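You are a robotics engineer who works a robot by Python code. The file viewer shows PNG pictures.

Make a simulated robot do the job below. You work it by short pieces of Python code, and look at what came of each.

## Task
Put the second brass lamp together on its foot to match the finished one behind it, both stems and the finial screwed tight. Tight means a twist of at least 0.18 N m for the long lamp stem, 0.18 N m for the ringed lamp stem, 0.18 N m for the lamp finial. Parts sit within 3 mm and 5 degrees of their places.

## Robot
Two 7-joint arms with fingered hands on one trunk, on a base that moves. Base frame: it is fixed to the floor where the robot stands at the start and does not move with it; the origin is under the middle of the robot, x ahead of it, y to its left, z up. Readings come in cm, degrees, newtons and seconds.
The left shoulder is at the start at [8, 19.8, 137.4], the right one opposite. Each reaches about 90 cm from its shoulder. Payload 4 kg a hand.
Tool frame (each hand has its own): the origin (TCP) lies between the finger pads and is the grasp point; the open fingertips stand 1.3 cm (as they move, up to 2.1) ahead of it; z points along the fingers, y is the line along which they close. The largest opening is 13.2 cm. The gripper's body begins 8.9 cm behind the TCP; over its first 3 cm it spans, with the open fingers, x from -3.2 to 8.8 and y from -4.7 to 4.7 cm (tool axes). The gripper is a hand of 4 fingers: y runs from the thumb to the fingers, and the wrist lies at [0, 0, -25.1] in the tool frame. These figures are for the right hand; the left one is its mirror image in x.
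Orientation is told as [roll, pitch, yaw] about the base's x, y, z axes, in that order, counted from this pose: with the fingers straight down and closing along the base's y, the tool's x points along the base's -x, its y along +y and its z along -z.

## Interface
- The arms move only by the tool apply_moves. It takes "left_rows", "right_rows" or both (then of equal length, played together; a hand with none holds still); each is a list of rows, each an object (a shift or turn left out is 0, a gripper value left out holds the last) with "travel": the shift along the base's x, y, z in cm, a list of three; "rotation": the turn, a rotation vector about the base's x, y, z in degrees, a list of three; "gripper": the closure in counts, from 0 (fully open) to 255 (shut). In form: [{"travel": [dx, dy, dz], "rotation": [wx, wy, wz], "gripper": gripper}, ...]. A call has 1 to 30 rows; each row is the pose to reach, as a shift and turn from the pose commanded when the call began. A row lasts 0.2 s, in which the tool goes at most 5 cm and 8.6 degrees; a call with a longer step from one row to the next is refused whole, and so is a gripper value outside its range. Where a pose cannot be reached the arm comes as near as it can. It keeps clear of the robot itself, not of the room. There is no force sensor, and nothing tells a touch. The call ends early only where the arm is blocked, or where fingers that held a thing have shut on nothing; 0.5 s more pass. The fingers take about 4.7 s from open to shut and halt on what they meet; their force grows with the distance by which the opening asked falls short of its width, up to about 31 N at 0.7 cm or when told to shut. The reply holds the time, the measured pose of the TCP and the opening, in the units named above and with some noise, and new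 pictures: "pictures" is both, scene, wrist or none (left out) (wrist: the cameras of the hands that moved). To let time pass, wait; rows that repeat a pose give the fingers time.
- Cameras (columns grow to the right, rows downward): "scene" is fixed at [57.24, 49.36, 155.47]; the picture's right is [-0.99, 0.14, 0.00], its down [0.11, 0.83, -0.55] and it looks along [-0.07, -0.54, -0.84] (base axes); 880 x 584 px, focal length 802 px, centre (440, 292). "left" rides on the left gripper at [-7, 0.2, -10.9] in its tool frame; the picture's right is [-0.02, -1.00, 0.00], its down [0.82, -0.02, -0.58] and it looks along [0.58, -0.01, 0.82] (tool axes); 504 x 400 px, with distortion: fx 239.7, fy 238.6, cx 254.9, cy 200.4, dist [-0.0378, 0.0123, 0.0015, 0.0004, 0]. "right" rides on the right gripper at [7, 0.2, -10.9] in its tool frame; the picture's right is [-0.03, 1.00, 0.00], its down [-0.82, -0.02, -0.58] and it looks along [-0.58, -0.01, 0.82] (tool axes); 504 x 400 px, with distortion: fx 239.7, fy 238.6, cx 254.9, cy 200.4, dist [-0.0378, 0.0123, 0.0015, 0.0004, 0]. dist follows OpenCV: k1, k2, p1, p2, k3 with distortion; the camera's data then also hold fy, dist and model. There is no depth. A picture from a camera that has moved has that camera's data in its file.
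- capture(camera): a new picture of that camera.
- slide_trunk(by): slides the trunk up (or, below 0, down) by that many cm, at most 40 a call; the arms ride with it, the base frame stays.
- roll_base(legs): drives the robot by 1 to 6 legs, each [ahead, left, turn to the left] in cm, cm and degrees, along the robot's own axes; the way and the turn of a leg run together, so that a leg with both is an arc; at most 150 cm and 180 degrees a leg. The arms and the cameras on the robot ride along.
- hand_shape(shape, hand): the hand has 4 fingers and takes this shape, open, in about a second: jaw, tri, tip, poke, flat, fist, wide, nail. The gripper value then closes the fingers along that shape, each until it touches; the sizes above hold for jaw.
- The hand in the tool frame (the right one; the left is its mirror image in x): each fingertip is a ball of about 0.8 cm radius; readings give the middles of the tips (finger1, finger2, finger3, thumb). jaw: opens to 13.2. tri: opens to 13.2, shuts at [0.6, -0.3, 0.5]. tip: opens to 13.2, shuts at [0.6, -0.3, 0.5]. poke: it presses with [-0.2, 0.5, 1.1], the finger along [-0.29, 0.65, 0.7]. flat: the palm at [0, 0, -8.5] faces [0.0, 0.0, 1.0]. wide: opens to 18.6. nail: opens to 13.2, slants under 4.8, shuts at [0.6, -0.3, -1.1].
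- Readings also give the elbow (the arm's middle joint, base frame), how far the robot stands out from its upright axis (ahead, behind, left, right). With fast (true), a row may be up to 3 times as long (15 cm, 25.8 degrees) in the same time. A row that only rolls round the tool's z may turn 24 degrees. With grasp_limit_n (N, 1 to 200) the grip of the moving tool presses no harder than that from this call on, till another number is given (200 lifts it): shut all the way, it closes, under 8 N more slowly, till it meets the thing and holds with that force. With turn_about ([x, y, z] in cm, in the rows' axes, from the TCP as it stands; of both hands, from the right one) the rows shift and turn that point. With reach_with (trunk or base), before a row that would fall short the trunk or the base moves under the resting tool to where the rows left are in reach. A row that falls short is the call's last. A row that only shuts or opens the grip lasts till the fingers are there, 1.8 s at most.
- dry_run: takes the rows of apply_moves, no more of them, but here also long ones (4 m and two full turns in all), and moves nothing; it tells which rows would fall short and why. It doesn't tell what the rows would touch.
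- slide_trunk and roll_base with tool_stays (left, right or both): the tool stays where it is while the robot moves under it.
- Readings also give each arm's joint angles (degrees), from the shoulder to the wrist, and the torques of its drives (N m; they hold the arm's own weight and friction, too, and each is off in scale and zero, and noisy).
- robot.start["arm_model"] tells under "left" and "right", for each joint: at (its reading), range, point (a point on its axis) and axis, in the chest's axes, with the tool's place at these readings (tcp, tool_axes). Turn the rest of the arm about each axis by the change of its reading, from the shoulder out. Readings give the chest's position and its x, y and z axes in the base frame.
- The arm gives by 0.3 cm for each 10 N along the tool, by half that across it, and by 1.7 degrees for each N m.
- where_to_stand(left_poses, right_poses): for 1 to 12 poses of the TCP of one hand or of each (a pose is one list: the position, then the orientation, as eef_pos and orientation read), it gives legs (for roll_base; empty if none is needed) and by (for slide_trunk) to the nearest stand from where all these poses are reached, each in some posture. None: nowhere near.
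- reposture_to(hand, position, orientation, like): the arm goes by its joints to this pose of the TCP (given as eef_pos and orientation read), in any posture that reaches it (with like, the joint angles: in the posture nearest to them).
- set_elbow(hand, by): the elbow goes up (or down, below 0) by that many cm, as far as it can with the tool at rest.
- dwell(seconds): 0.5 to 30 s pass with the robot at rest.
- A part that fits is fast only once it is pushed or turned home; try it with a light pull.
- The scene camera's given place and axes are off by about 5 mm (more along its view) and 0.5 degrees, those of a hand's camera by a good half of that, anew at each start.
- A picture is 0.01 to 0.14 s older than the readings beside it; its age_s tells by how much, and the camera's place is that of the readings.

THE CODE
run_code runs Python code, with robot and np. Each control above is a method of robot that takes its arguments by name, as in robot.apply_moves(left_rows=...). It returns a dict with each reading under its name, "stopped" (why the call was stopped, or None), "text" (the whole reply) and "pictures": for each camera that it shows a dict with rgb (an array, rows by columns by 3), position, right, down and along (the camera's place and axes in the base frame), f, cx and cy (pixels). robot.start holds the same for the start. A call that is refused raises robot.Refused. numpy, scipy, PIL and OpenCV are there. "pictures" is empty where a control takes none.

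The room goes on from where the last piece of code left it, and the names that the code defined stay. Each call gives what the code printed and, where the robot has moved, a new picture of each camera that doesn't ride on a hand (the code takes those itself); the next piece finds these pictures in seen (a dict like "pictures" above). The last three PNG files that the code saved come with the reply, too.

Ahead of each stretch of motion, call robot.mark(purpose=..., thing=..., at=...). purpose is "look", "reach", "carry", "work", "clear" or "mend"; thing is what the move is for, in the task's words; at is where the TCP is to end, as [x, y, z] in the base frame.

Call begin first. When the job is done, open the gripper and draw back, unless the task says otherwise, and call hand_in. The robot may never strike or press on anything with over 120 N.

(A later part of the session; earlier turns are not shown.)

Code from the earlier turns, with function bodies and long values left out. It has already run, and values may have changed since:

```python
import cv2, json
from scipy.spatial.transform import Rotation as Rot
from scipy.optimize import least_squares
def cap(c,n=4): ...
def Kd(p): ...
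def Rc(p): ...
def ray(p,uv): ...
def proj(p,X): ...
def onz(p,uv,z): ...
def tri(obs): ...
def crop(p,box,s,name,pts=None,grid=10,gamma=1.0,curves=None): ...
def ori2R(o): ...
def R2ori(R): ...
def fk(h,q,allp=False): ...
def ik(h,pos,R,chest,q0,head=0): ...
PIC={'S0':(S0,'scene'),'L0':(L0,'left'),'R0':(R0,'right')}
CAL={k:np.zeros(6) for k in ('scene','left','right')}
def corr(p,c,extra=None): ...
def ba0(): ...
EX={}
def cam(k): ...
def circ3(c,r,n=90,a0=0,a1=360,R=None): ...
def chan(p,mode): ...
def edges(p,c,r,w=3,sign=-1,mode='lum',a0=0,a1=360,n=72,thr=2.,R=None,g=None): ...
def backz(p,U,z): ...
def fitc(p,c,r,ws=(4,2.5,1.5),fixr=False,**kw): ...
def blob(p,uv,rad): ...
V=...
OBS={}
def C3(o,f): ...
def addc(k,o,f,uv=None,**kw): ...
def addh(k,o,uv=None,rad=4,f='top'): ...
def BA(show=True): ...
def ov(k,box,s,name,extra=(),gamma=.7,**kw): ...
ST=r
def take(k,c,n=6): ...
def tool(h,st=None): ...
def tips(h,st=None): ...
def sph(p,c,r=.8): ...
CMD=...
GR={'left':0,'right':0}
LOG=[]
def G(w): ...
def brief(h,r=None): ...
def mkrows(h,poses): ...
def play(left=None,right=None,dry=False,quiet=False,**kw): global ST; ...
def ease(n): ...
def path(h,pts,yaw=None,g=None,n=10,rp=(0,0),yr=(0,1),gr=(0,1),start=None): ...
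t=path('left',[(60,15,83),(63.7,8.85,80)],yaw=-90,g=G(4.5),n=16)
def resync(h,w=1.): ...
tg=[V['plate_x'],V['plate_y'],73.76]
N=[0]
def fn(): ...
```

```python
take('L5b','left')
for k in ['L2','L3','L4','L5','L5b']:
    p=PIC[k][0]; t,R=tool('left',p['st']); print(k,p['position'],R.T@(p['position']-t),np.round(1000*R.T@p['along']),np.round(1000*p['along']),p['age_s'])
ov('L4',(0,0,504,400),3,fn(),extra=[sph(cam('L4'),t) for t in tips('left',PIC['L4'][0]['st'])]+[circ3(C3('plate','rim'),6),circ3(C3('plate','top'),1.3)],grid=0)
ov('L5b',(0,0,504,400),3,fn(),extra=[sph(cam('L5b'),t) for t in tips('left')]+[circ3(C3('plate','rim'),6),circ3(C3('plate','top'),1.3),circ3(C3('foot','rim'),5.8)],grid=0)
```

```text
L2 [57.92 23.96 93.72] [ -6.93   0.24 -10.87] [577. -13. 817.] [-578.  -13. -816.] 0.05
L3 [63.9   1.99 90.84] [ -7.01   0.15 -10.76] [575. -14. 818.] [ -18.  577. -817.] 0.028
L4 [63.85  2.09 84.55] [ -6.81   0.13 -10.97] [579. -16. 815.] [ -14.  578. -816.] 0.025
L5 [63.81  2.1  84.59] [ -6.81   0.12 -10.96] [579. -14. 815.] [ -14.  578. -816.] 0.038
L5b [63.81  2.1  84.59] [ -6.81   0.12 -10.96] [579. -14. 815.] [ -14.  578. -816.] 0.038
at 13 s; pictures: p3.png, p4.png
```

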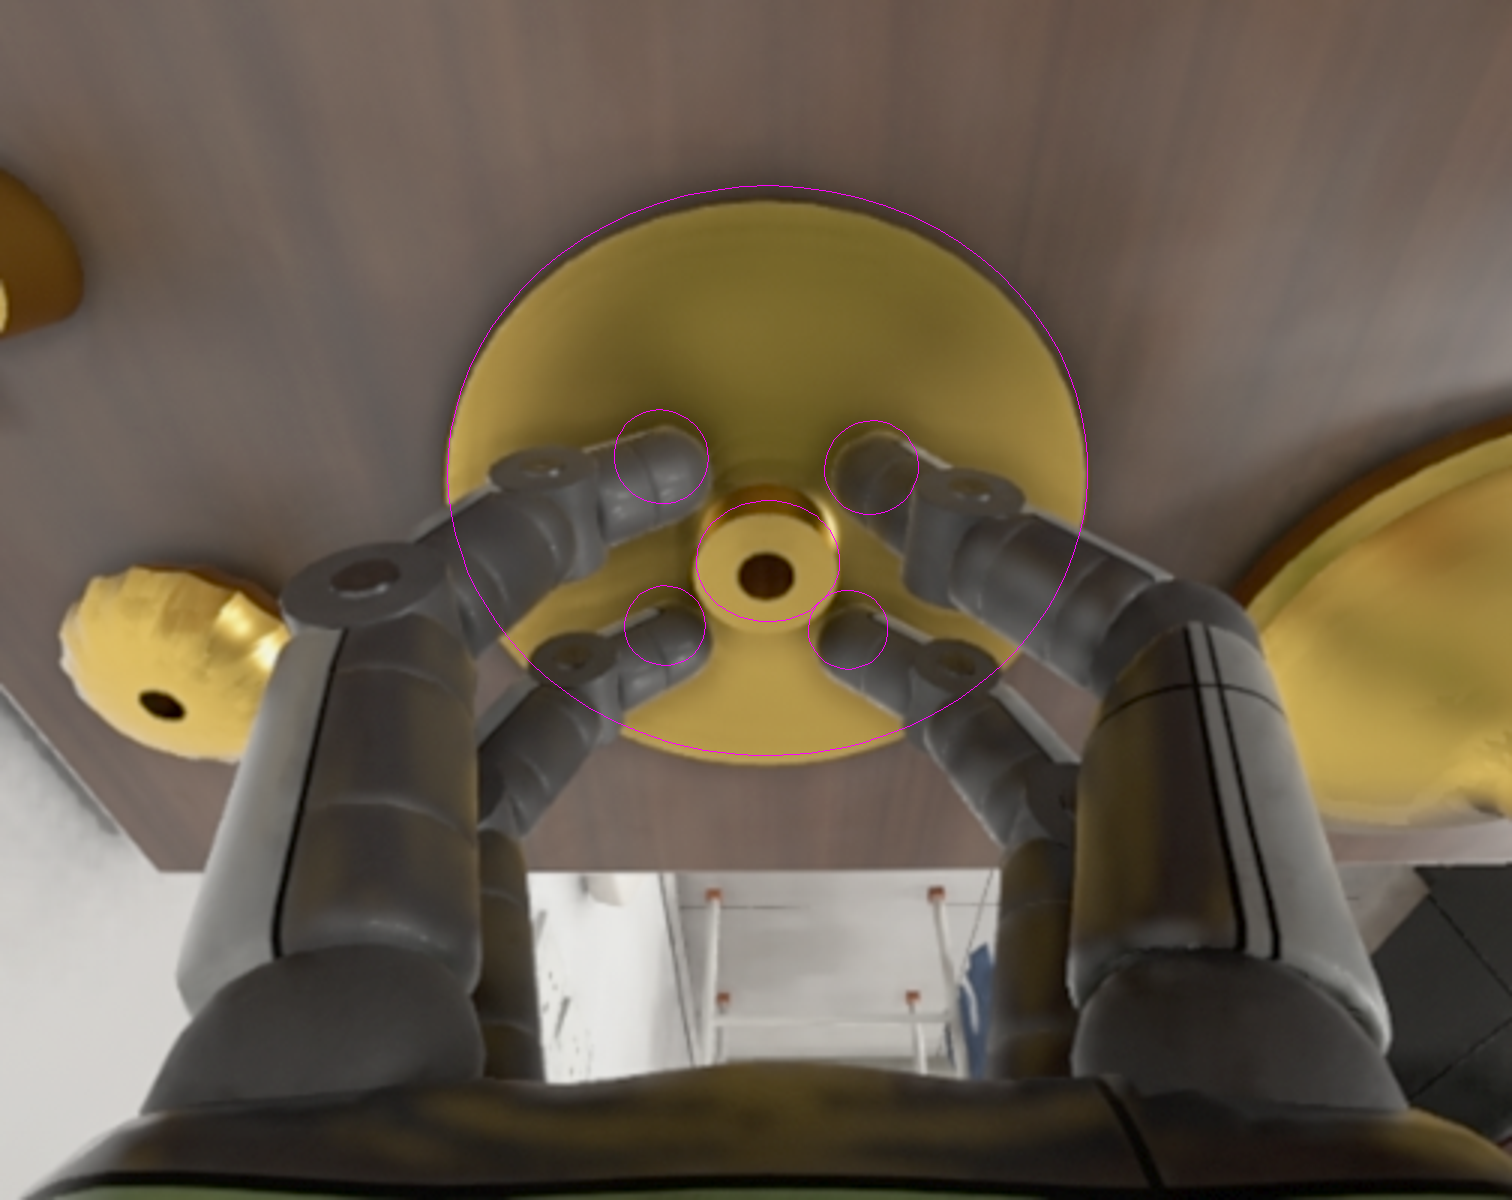

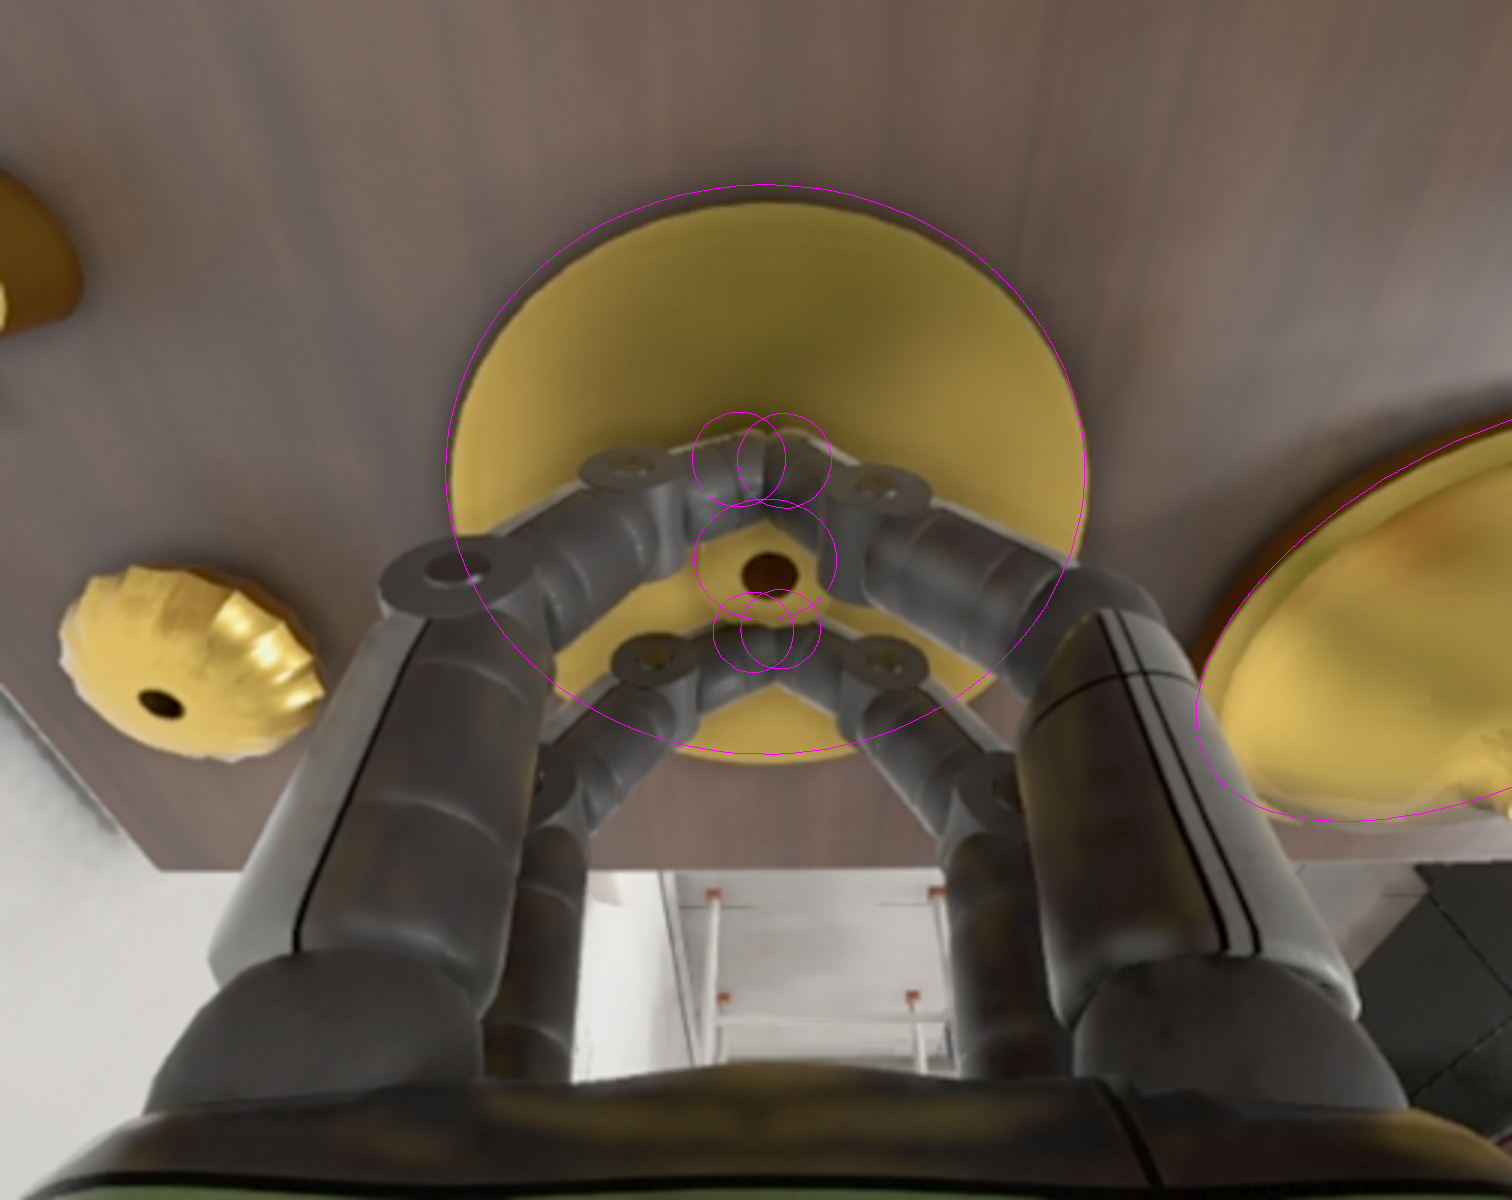

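```python
MOUNT={'left':(np.array([-7,.2,-10.9]),np.array([[-.0215,-1,0],[.817,-.0185,-.577],[.577,-.0135,.817]])),'right':(np.array([7,.2,-10.9]),np.array([[-.026,1,0],[-.817,-.0205,-.577],[-.577,-.0135,.817]]))}
def fuse(k,w=.5):
    p,h=PIC[k]
    if h=='scene': return
    if 'raw' not in p: p['raw']={a:np.array(p[a]) for a in('position','right','down','along')}
    t,R=tool(h,p['st']); mp,mR=MOUNT[h]; pe=t+R@mp; Re=mR@R.T
    p['d']=p['raw']['position']-pe
    p['position']=w*pe+(1-w)*p['raw']['position']
    for i,a in enumerate(('right','down','along')): p[a]=w*Re[i]+(1-w)*p['raw'][a]
st1={'left_eef_pos':[51.27,23.88,95.82],'left_orientation':[0,.1,.1],'right_eef_pos':[49.45,-10.33,102.14],'right_orientation':[-.2,.2,0]}
for k in('L0','R0'): PIC[k][0]['st']=robot.start
for k in('L1','R1'): PIC[k][0]['st']=st1
TIPOBS=[('left',t,proj(cam('L3'),w)[0]+[1.1,0]) for t,w in zip(PIC['L3'][0]['st']['left_fingertips'],tips('left',PIC['L3'][0]['st']))]
for k in PIC: fuse(k)
def take(k,c,n=6):
    PIC[k]=(cap(c,n),c); PIC[k][0]['st']={a:b for a,b in ST.items() if a not in('pictures','text')}; EX.pop(k,None); fuse(k); return PIC[k][0]
def tcam(h,k=None,c=None):
    p=dict(PIC[k or h[0].upper()+'0'][0]); p['position']=MOUNT[h][0]; p['right'],p['down'],p['along']=MOUNT[h][1]
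    return corr(p,CAL[h] if c is None else c)
def BA(show=True):
    names=[n for n in V]; pk=sorted({k for k,_,_ in OBS if PIC[k][1]!='scene'}); v0=np.array([V[n] for n in names]); nv=len(names)
    def f(x,rep=False):
        C=dict(zip(CAL,x[:18].reshape(3,6))); v=dict(zip(names,x[18:18+nv])); E=dict(zip(pk,x[18+nv:].reshape(-1,6)))
        Q={k:corr(PIC[k][0],C[PIC[k][1]],E.get(k)) for k in {k for k,_,_ in OBS}}
        r=[C['scene']/[.5,.5,1,.5,.5,.5],C['left']/[.25,.25,.4,.3,.3,.3],C['right']/[.25,.25,.4,.3,.3,.3],(x[18:18+nv]-v0)/10]+[E[k]/[.05,.05,.05,.08,.08,.08] for k in pk]
        T={h:tcam(h,c=C[h]) for h in('left','right')}
        for h,t,uv in TIPOBS: r.append((proj(T[h],t)[0]-uv)/1.2)
        for (k,o,ft),ob in OBS.items():
            ft=ft.rstrip('.'); c=np.array([v[o+'_x'],v[o+'_y'],v[f'{o}_{ft}_z']])
            if ob[0]=='p': e=(proj(Q[k],c)[0]-ob[1]); r.append(e/ob[2])
            else:
                X,sc=backz(Q[k],ob[1],c[2]); e=(np.linalg.norm(X[:,:2]-c[:2],axis=1)-v[f'{o}_{ft}_r'])/sc; m=e.mean()
                r.append((e-m)/.2*np.sqrt(min(1,6/len(e)))); r.append([m/.25]); e=np.array([m,e.std()])
            if rep and np.abs(e).max()>rep: print('   res',k,o,ft,ob[0],e)
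        return np.concatenate(r)
    x0=np.r_[np.concatenate(list(CAL.values())),v0,np.concatenate([EX.get(k,np.zeros(6)) for k in pk])]
    s=least_squares(f,x0,loss='soft_l1',f_scale=2,max_nfev=12); sd=np.sqrt(np.diag(np.linalg.inv(s.jac.T@s.jac)))
    for i,k in enumerate(CAL): CAL[k]=s.x[6*i:6*i+6].copy(); print(k,CAL[k],sd[6*i:6*i+6])
    for i,n in enumerate(names): V[n]=s.x[18+i]
    for k,e in zip(pk,s.x[18+nv:].reshape(-1,6)): EX[k]=e
    if show: print('; '.join(f'{n} {V[n]:.2f}±{sd[18+i]:.2f}' for i,n in enumerate(names) if sd[18+i]<5))
    print('cost',s.cost); f(s.x,.4)
addc('L4','plate','rim',ws=(6,2.5,1.5),mode='yel');addh('L4','plate',(255,191.6),12)
BA()
for k in EX: print(k,EX[k],PIC[k][0]['d']/2)
robot.mark(purpose='carry',thing='lamp drip plate',at=[V['foot_x'],V['foot_y'],77.8])
play(left=path('left',[CMD['left'][0]+[0,0,1.2]],n=4))
take('L6','left');take('S6','scene')
ov('L6',(100,60,410,320),4,fn(),grid=0);ov('S6',(270,330,420,480),6,fn(),extra=[circ3(C3('plate','rim'),6)],grid=0)
print(blob(PIC['L5'][0],(256,191.5),11),blob(PIC['L6'][0],(256,191.5),11))
```

```text
L4 plate rim [63.75  9.04 72.6 ] 6.026 49 51
L4 plate [254.92 191.54] [63.74  9.04 73.49]
scene [-0.37  0.39  1.55 -0.36  0.51 -0.1 ] [0.22 0.22 0.18 0.13 0.15 0.13]
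left [-0.04 -0.21 -0.08 -0.02 -0.11  0.16] [0.04 0.04 0.09 0.09 0.11 0.12]
right [ 0.18 -0.01 -0.22 -0.1  -0.18  0.25] [0.09 0.09 0.11 0.09 0.12 0.14]
foot_x 48.20±0.04; foot_y 11.35±0.04; plate_x 63.72±0.04; plate_y 8.91±0.05; knob_x 75.55±0.06; knob_y 11.67±0.07; bowl_x 58.67±0.06; bowl_y -9.41±0.06; long_x 45.02±0.05; long_y -2.08±0.05; ring_x 47.39±0.08; ring_y -16.29±0.07; ref_x 74.38±0.08; ref_y -10.18±0.08; foot_top_z 76.11±0.09; foot_top_r 1.69±0.01; foot_rim_z 72.71±0.09; foot_rim_r 5.81±0.01; plate_rim_z 72.59±0.09; plate_rim_r 6.01±0.02; plate_top_z 73.46±0.09; knob_top_z 74.29±0.09; bowl_top_z 74.28±0.11; long_top_z 79.50±0.09; long_top_r 1.42±0.01; ring_top_z 77.71±0.11; ring_top_r 1.40±0.02; ref_rim_z 76.77±0.10; ref_rim_r 6.02±0.02
cost 63.43272679475786
L0 [ 0.   -0.    0.01 -0.01  0.    0.  ] [ 0.06 -0.06 -0.04]
L1 [-0.03 -0.02 -0.01 -0.01  0.03 -0.01] [-0.1  -0.01 -0.08]
R0 [-0.02  0.04  0.04  0.01 -0.06  0.03] [-0.03 -0.07 -0.11]
R1 [-0.01 -0.01 -0.03 -0.01  0.05 -0.02] [-0.06 -0.02 -0.12]
L2 [ 0.03  0.03 -0.01  0.01 -0.01  0.02] [-0.03  0.02 -0.01]
L3 [ 0.02  0.02 -0.   -0.05 -0.03 -0.  ] [-0.03 -0.01 -0.07]
R2 [ 0.02 -0.02 -0.   -0.    0.02  0.01] [ 0.03 -0.   -0.18]
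L4 [-0.03 -0.04  0.01  0.03  0.01 -0.  ] [-0.04  0.1   0.03]
t14.4 left stop=None pos [63.71, 9.0, 74.97] cmd [63.66  8.92 74.96] ori [-0.1, -0.1, -90.3] w 0.0 chest [11.97, -0.11, 124.41]
   tips [[-1.81, 0.58, 0.5], [1.78, 0.32, 0.39], [1.76, -0.74, 0.58], [-1.86, -0.34, 0.5]]
   q [-13.8, 4.4, 34.1, 65.0, 47.0, -130.0, 60.6] tq [-0.29, 12.53, 11.59, 5.77, 0.16, 0.1, -0.04]
!! None ["left joints allow a turn about the tool's z of: [230.0, -120.0]"]
[256.22 191.3 ] [256.15 179.48]
at 14 s; pictures: scene, p5.png, p6.png
```

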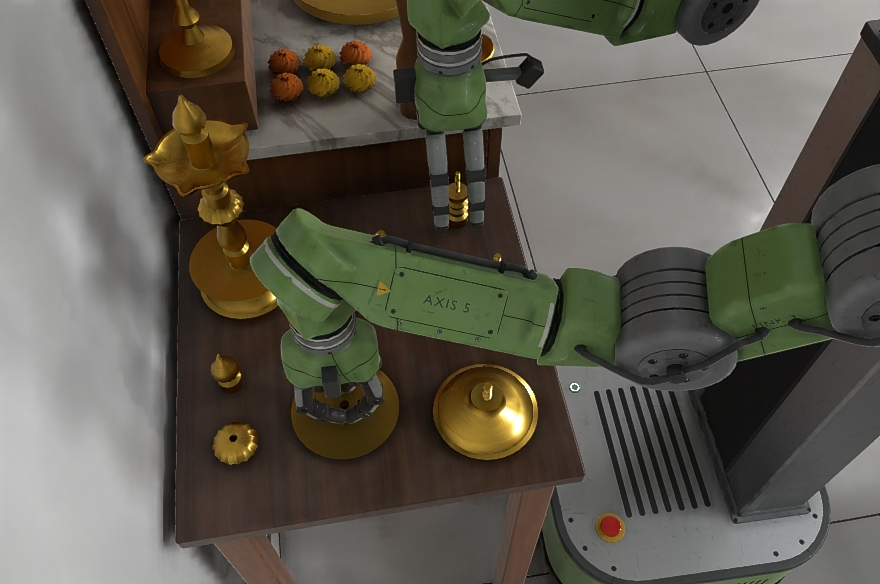

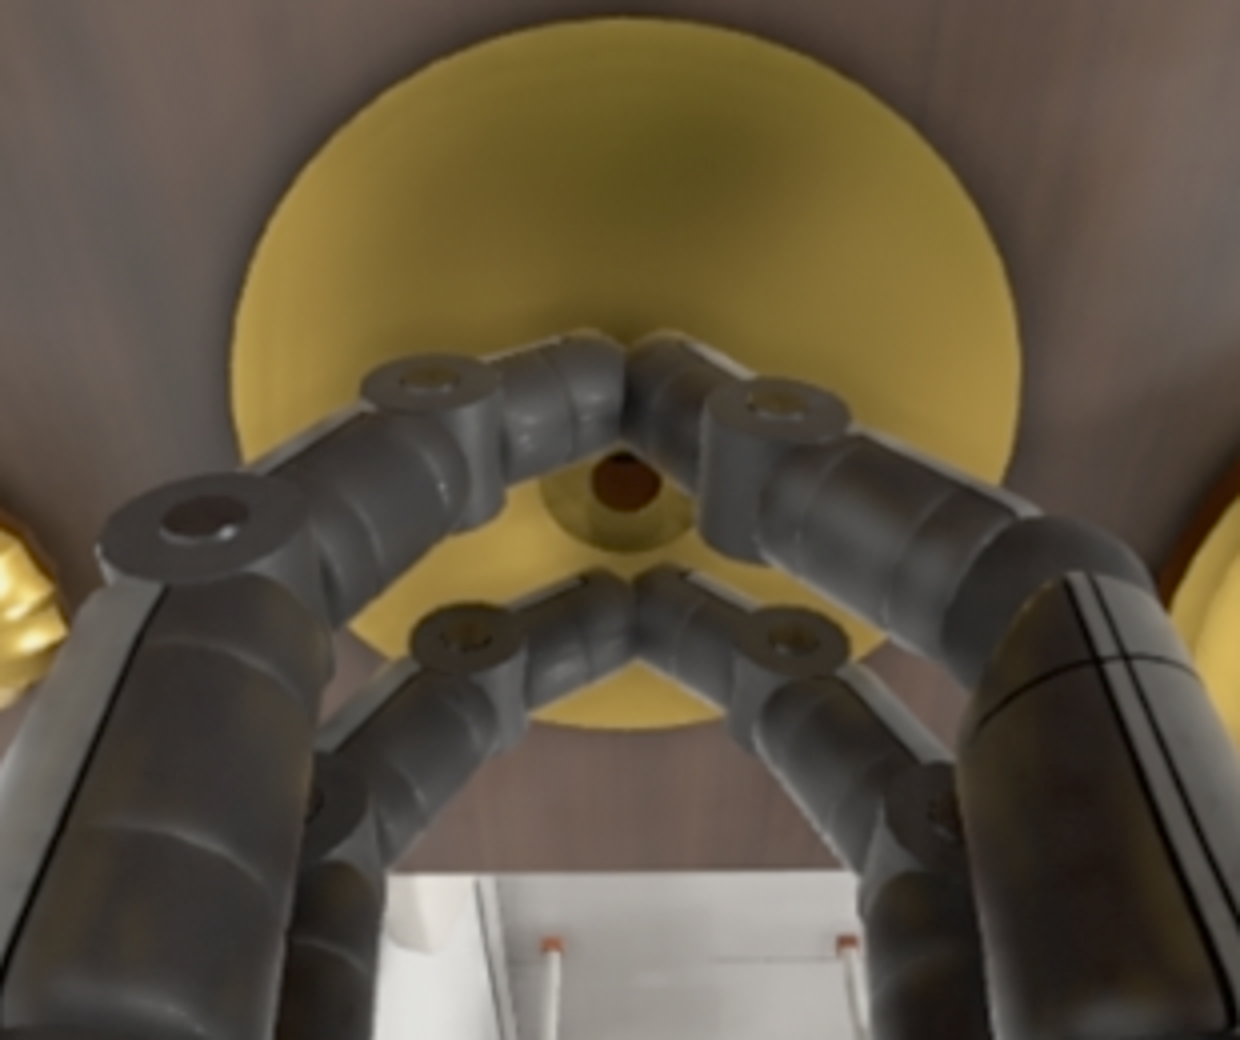

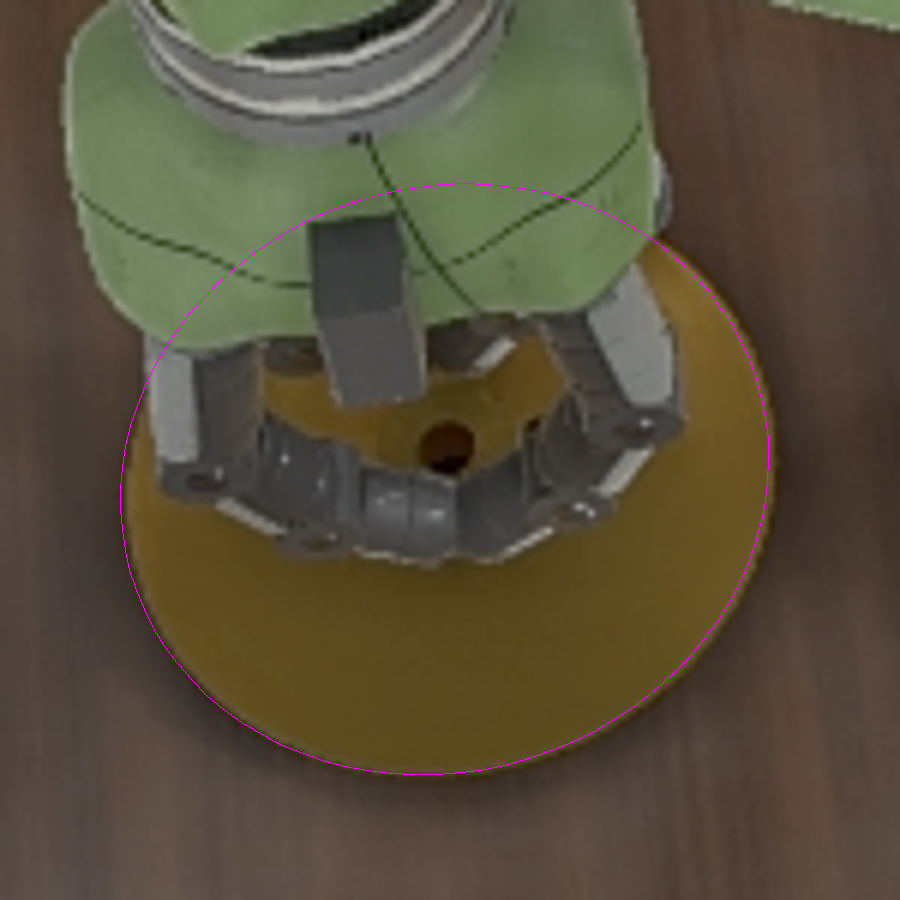

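```python
robot.mark(purpose='reach',thing='long lamp stem',at=list(CMD['right'][0]))
ST=robot.hand_shape(shape='tri',hand='right'); print(ST['text'])
take('R7','right'); ov('R7',(0,0,504,400),2,fn(),grid=0)
```

```text
time_s: 15.3
left_eef_pos: [63.69, 9.0, 74.96]
left_orientation: [-0.1, -0.1, -90.3]
left_gripper_width: 0.18
left_shape: jaw
left_fingertips: [[-1.85, 0.52, 0.43], [1.8, 0.46, 0.17], [1.82, -0.56, 0.43], [-1.96, -0.54, 0.29]]
left_joint angles: [-13.8, 4.4, 34.1, 64.9, 47.0, -130.0, 60.6]
left_joint torques: [0.03, 12.1, 11.52, 5.96, 0.15, 0.12, -0.09]
left_elbow: [34.11, 16.22, 96.74]
right_eef_pos: [49.22, -10.44, 89.21]
right_orientation: [-0.2, 0.1, 0.0]
right_gripper_width: 13.21
right_shape: tri
right_fingertips: [[1.8, 7.37, 0.45], [-1.81, 7.42, 0.52], [-1.75, -7.41, 0.57], [1.82, -7.47, 0.52]]
right_joint angles: [-17.7, -45.8, 89.8, 74.3, 104.8, 164.9, 32.6]
right_joint torques: [0.24, 6.69, 13.74, 4.34, 0.04, 0.01, 0.02]
right_elbow: [22.08, -19.07, 103.0]
trunk travel left (down, up): [-65.3, 18.7]
robot x, y, heading: [11.51, -0.06, 0.1]
stands out: [57.9, 27.5, 28.0, 30.4]
chest position: [11.96, -0.11, 124.41]
chest axes: [[1.0, 0.0, -0.0017], [0.0, 1.0, 0.0001], [0.0017, -0.0001, 1.0]]
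at 15 s; pictures: scene, p7.png
```

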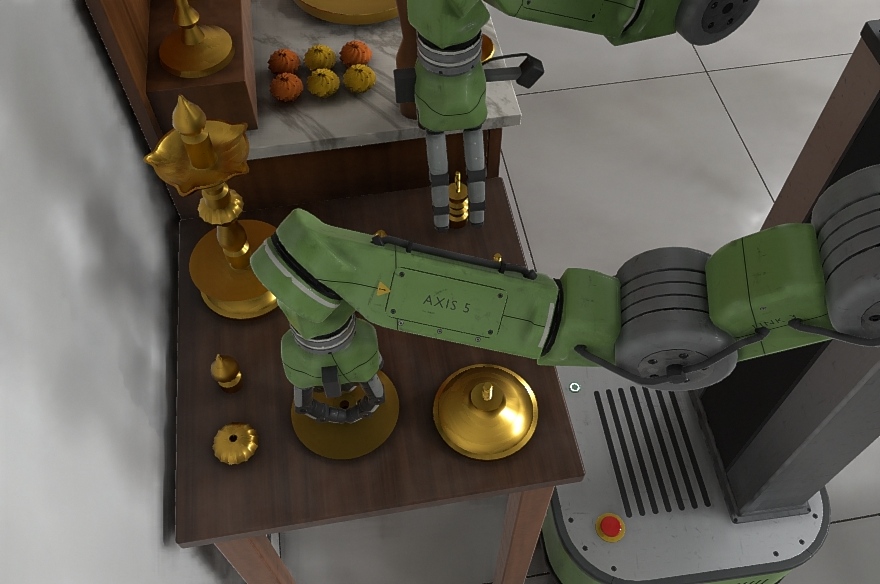

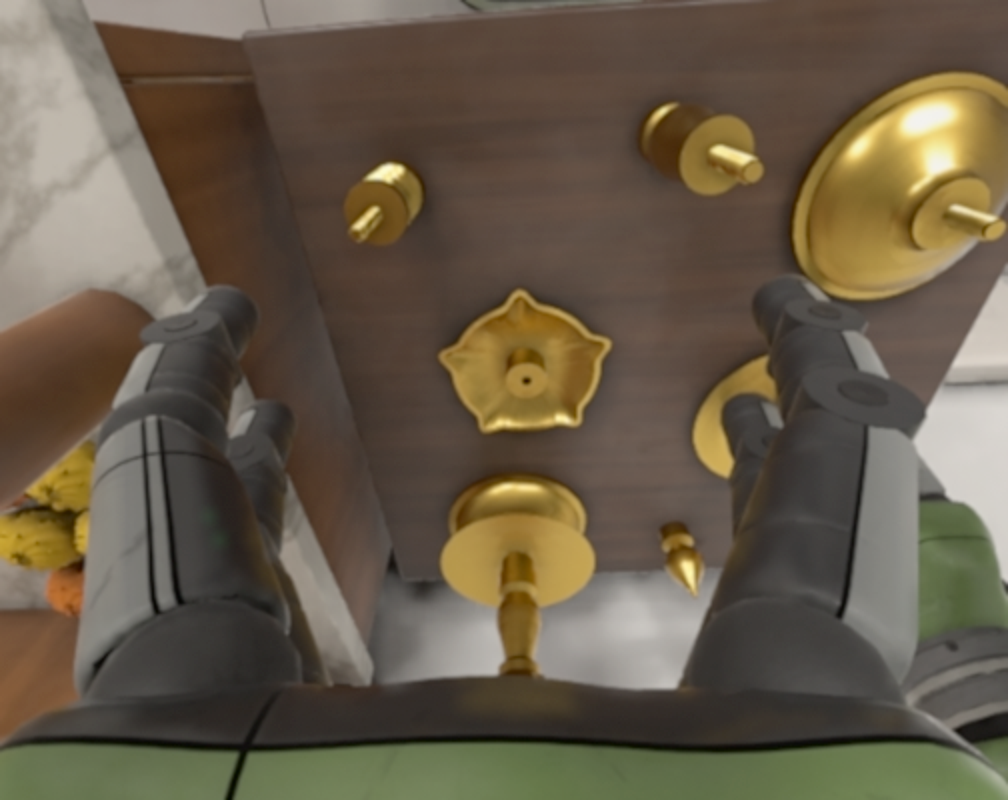

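```python
robot.mark(purpose='mend',thing='lamp drip plate',at=[63.6,8.9,75.0])
n=22
play(left=path('left',[(63.58,8.88,75.0)],yaw=-90,g=0,n=n),right=path('right',[CMD['right'][0]],g=G(3.6),n=n,gr=(0,.85)),grasp_limit_n=200)
take('R8','right');take('L8','left');take('S8','scene'); ov('R8',(0,0,504,400),2,fn(),grid=0);ov('L8',(0,0,504,400),2,fn(),grid=0)
```

```text
t26.0 left stop=None pos [63.62, 8.82, 75.07] cmd [63.58  8.88 75.  ] ori [-0.1, -0.1, -90.3] w 13.12 chest [11.96, -0.11, 124.41]
   tips [[-1.76, 7.42, 0.56], [1.82, 7.37, 0.49], [1.79, -7.35, 0.46], [-1.83, -7.31, 0.5]]
   q [-14.0, 4.3, 34.2, 64.9, 47.1, -130.1, 60.8] tq [-0.12, 12.27, 11.36, 6.06, 0.14, 0.14, -0.1]
t26.0 right stop=None pos [49.22, -10.36, 89.13] cmd [ 49.22 -10.4   89.25] ori [-0.2, 0.1, 0.0] w 3.56 chest [11.96, -0.11, 124.41]
   tips [[1.83, 2.59, 0.54], [-1.75, 2.57, 0.51], [-1.84, -2.57, 0.52], [1.83, -2.59, 0.49]]
   q [-17.8, -46.2, 90.0, 74.5, 104.7, 165.0, 32.6] tq [-0.33, 5.68, 13.7, 4.66, 0.0, 0.07, 0.04]
!! None ["left joints allow a turn about the tool's z of: [240.0, -120.0]", "right joints allow a turn about the tool's z of: [130.0, -210.0]"]
at 26 s; pictures: scene, p8.png, p9.png
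```

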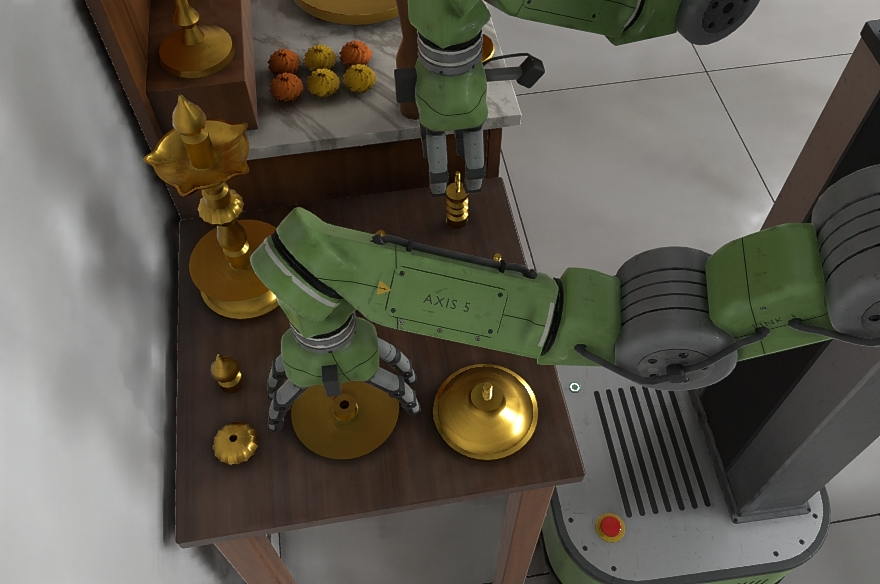

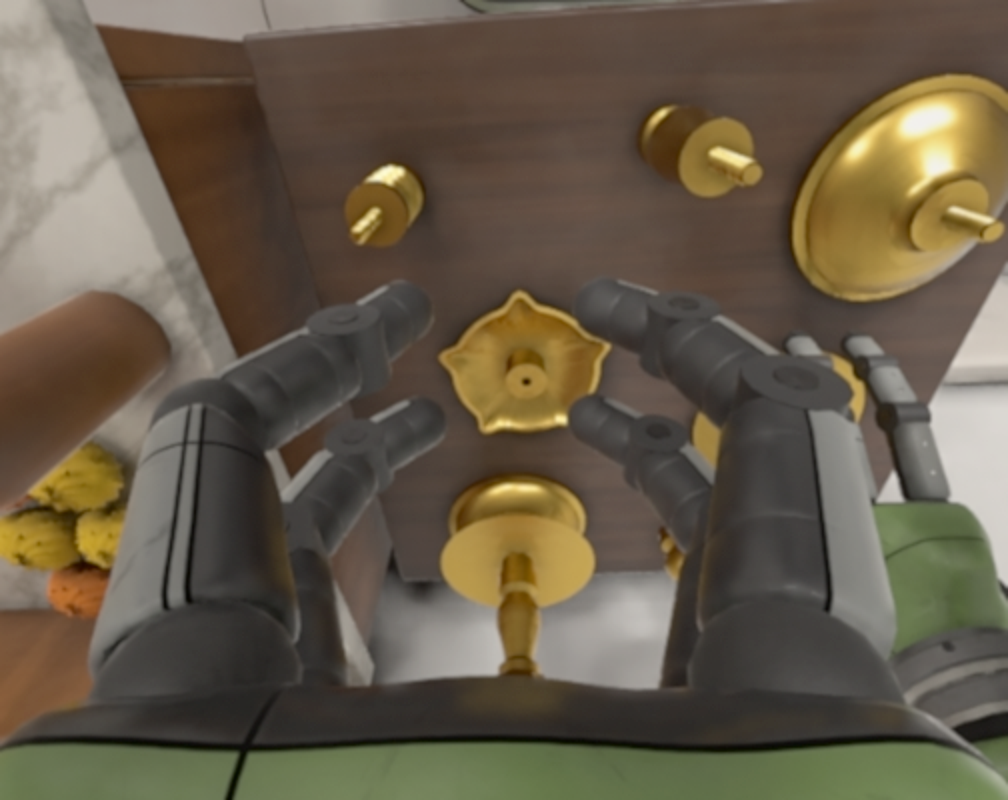

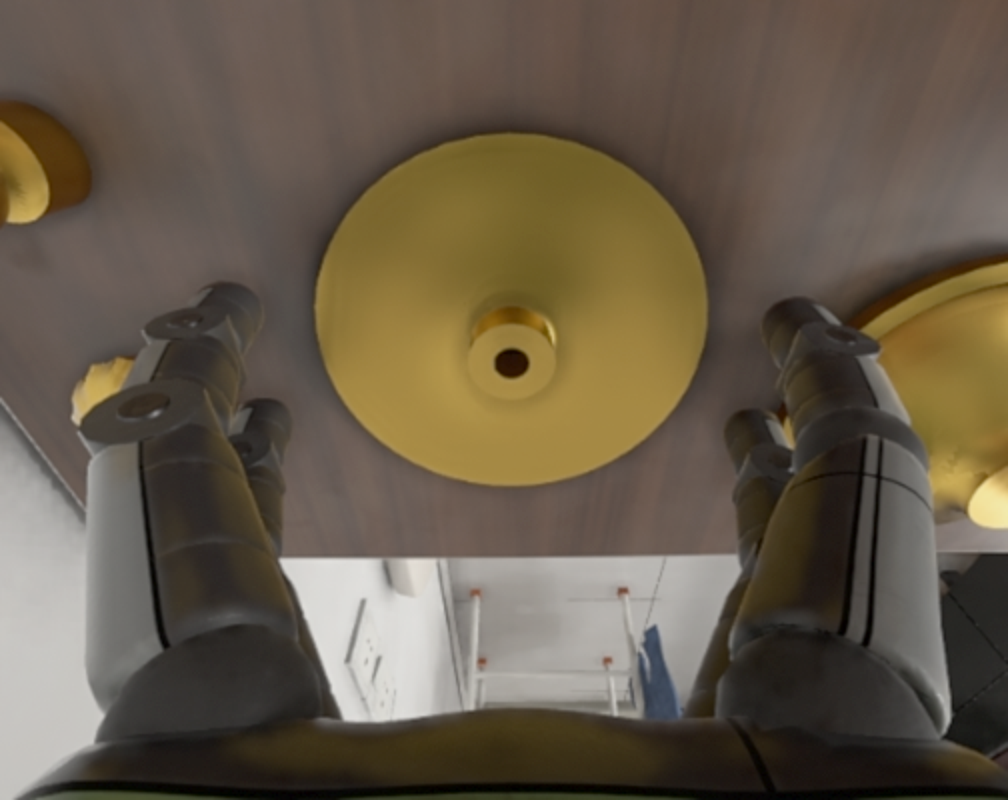

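```python
c,r_,U,n=fitc(cam('L8'),C3('plate','rim'),6.0,mode='yel');print(c,r_)
c,r_,U,n=fitc(cam('S8'),C3('plate','rim'),6.0,mode='yel');print(c,r_)
robot.mark(purpose='reach',thing='lamp drip plate',at=[63.58,8.88,73.25])
play(left=path('left',[(63.58,8.88,73.25)],g=G(12.5),n=5))
play(left=[(CMD['left'][0],CMD['left'][1],255)],grasp_limit_n=16)
take('L9','left');take('S9','scene');take('R9','right')
ov('L9',(100,60,410,320),4,fn(),grid=0);ov('S9',(250,330,440,480),5,fn(),extra=[circ3(C3('plate','rim'),6)],grid=0)
```

```text
[63.62  8.96 72.59] 6.022064409974326
[63.6   8.95 72.59] 6.001260536411758
t27.1 left stop=None pos [63.75, 8.86, 73.34] cmd [63.58  8.88 73.25] ori [-0.2, -0.1, -90.3] w 12.54 chest [11.96, -0.11, 124.41]
   tips [[-1.78, 7.0, 0.63], [1.76, 7.01, 0.51], [1.73, -7.09, 0.56], [-1.75, -6.95, 0.62]]
   q [-14.0, 5.2, 31.6, 64.1, 44.5, -126.1, 58.2] tq [0.12, 11.68, 11.21, 5.92, 0.1, 0.15, -0.13]
!! None ["left joints allow a turn about the tool's z of: [230.0, -120.0]"]
t28.6 left stop=None pos [63.73, 8.83, 74.08] cmd [63.58  8.88 73.25] ori [0.2, -0.1, -90.5] w 10.22 chest [11.76, -0.11, 124.32]
   tips [[-1.79, 4.99, 0.77], [1.84, 5.03, 0.65], [1.73, -5.51, 0.7], [-1.76, -5.33, 0.77]]
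   q [-13.9, 5.3, 32.2, 64.3, 44.9, -126.7, 58.5] tq [-0.19, 6.11, 5.54, 2.58, 0.12, 0.31, -0.07]
!! None ["left joints allow a turn about the tool's z of: [230.0, -120.0]"]
at 29 s; pictures: scene, p10.png, p11.png
```

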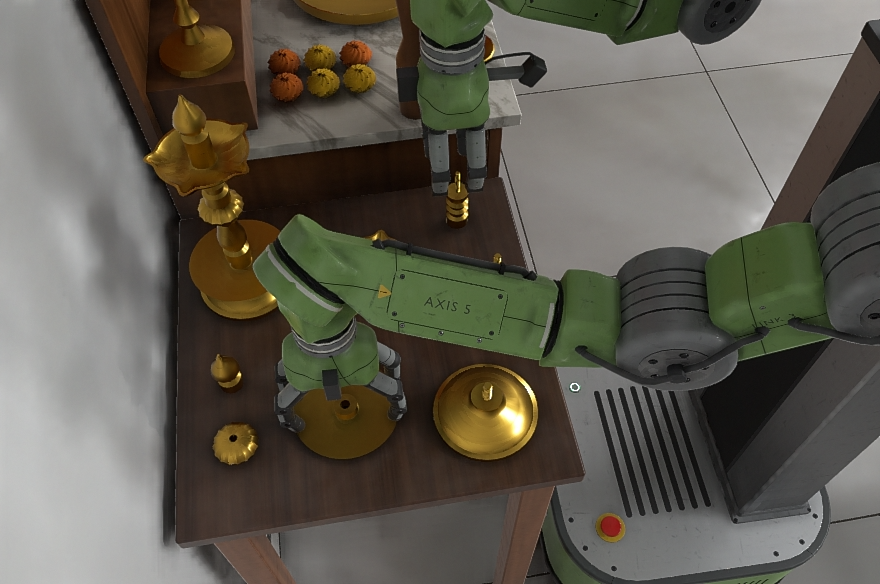

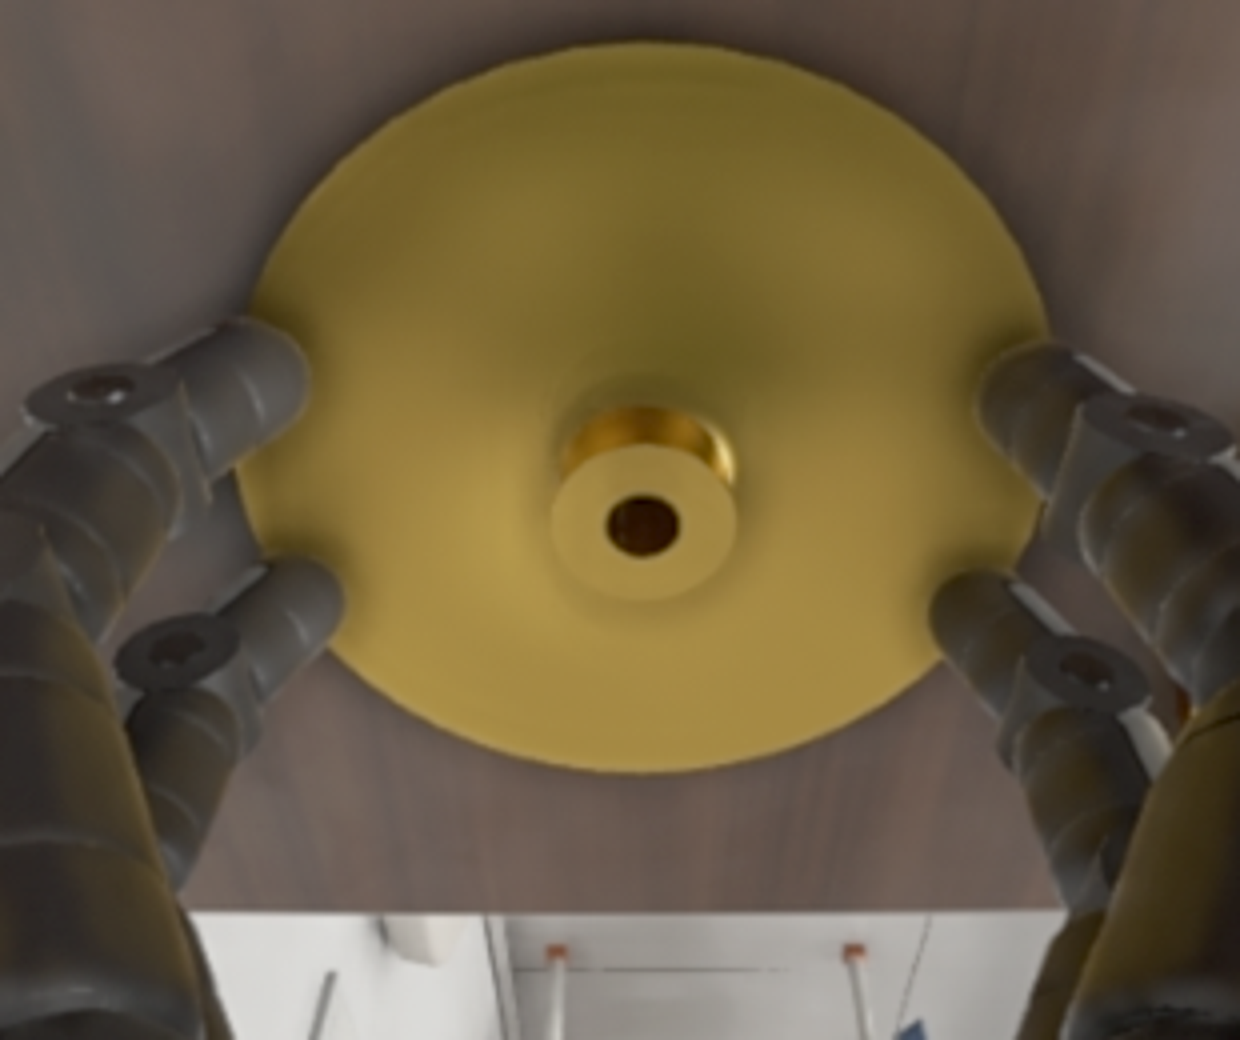

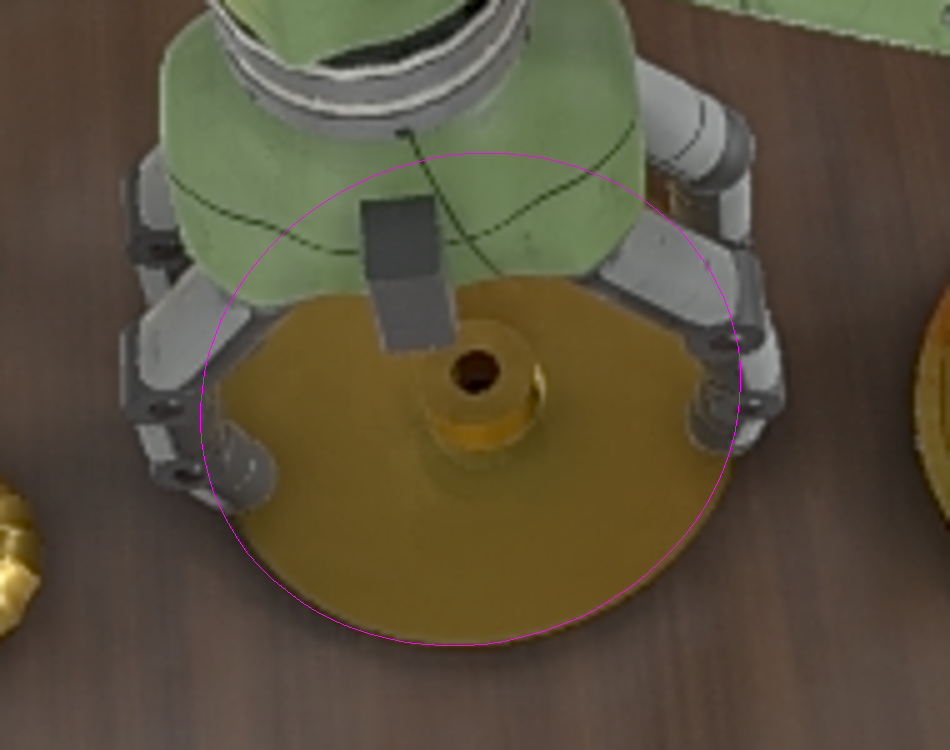

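```python
robot.mark(purpose='mend',thing='lamp drip plate',at=[63.6,10.75,73.65])
t=path('left',[(63.56,8.9,75.3),(63.54,10.75,75.3),(63.52,10.75,74.3)],n=13)
t=[(p,R,G(9.4) if i<2 else G(3.8)) for i,(p,R,g) in enumerate(t)]
play(left=t)
take('L10','left');take('S10','scene')
def intool(h,k,uv,z):
    return onz(tcam(h,k),uv,z)
c,r_,U,n=fitc(cam('L10'),C3('plate','rim'),6.0,mode='yel');print(c,r_)
c,r_,U,n=fitc(cam('S10'),C3('plate','rim'),6.0,mode='yel');print(c,r_)
u=blob(PIC['L10'][0],proj(cam('L10'),[c[0],c[1],V['plate_top_z']])[0],12);print(u,intool('left','L10',u,ST['left_eef_pos'][2]-V['plate_top_z']))
def fit3(p,c,r,R=None,ws=(5,2.5,1.5),tilt=True,**kw):
    """circle of known radius: centre (and tilt) in the frame of camera p"""
    c=np.array(c,float); w=np.zeros(2); g=chan(p,kw.pop('mode','yel')); K,d=Kd(p); R=np.eye(3) if R is None else R
    RR=lambda w:Rot.from_rotvec([w[0],w[1],0]).as_matrix()@R
    for ww in ws:
        U=edges(p,c,r,ww,g=g,R=RR(w),n=180,**kw); x=cv2.undistortPoints(U[:,None],K,d)[:,0]; D=np.c_[x,np.ones(len(x))]@Rc(p)
        def f(x):
            n=RR(x[3:])[:,2]; t=((x[:3]-p['position'])@n)/(D@n); X=p['position']+D*t[:,None]
            return np.r_[(np.linalg.norm(X-x[:3],axis=1)-r)/(t/p['f']),x[3:]*(1 if tilt else 1e5)]
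        s=least_squares(f,np.r_[c,w],loss='cauchy',f_scale=.3); c=s.x[:3]; w=s.x[3:]
    return c,RR(w)[:,2],int((np.abs(s.fun)<.4).sum())
print(fit3(tcam('left','L10'),[-1.8,0,1.7],6.01,thr=8))
ov('L10',(100,20,410,280),4,fn(),grid=0)
```

```text
t31.4 left stop=None pos [63.6, 10.73, 74.22] cmd [63.52 10.75 74.3 ] ori [-0.1, -0.1, -90.3] w 9.2 chest [11.94, -0.02, 124.33]
   tips [[-1.86, 5.11, 0.65], [1.74, 5.17, 0.63], [1.78, -5.52, 0.61], [-1.93, -5.36, 0.52]]
   q [-11.7, 3.3, 34.1, 65.4, 46.4, -128.9, 57.7] tq [-0.55, 13.34, 12.85, 6.79, 0.12, 0.17, -0.12]
!! None ["left joints allow a turn about the tool's z of: [230.0, -120.0]"]
[63.58  9.36 72.59] 5.831981993687649
[63.46  8.77 72.59] 5.577879102684821
[260.22 162.35] [-1.53 -0.19  0.76]
Traceback (most recent call last):
  File "code18", line 23, in <module>
    print(fit3(tcam('left','L10'),[-1.8,0,1.7],6.01,thr=8))
          ~~~~^^^^^^^^^^^^^^^^^^^^^^^^^^^^^^^^^^^^^^^^^^^^
  File "code18", line 17, in fit3
    U=edges(p,c,r,ww,g=g,R=RR(w),n=180,**kw); x=cv2.undistortPoints(U[:,None],K,d)[:,0]; D=np.c_[x,np.ones(len(x))]@Rc(p)
                                                ~~~~~~~~~~~~~~~~~~~^^^^^^^^^^^^^^^
cv2.error: OpenCV(4.12.0) /io/opencv/modules/core/src/matrix_expressions.cpp:24: error: (-5:Bad argument) Matrix operand is an empty matrix. in function 'checkOperandsExist'
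at 31 s; pictures: scene
```

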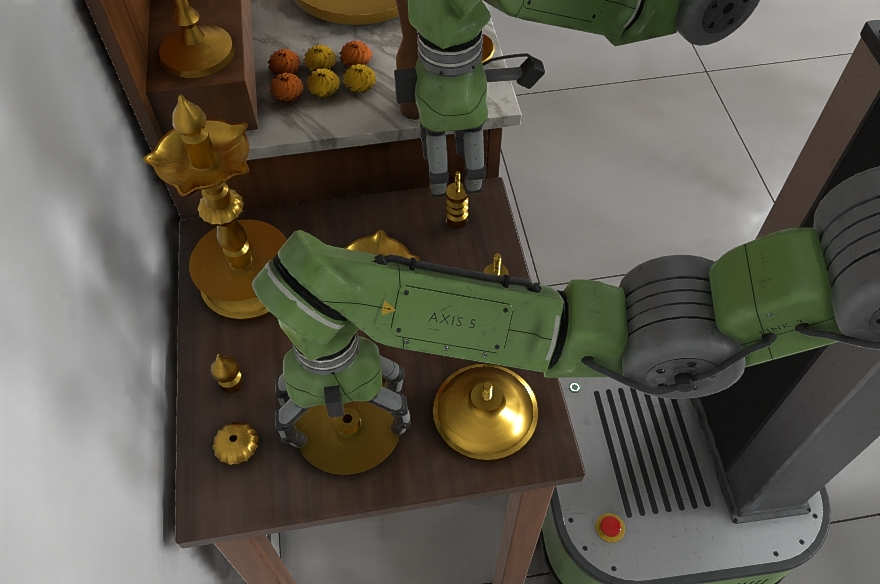

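```python
take('R10','right')
ov('L10',(100,60,410,320),4,fn(),extra=[sph(tcam('left'),np.array(t)) for t in ST['left_fingertips']],grid=0);ov('S10',(250,350,440,500),5,fn(),grid=0);ov('R10',(300,130,504,270),5,fn(),grid=0)
for k in ('L9','L10'): print(fit3(tcam('left',k),[0,-.1,1.5],6.01,thr=8,ws=(8,4,2,1.5)))
print(fit3(cam('S10'),[63.4,10.7,72.7],6.01,thr=4,ws=(8,4,2,1.5),tilt=False))
```

```text
(array([ 0.14, -0.26,  1.39]), array([ 0., -0.,  1.]), 133)
(array([ 0.13, -0.18,  1.35]), array([-0., -0.,  1.]), 132)
(array([63.37, 10.77, 72.76]), array([0., 0., 1.]), 70)
at 31 s; pictures: p12.png, p13.png, p14.png
```

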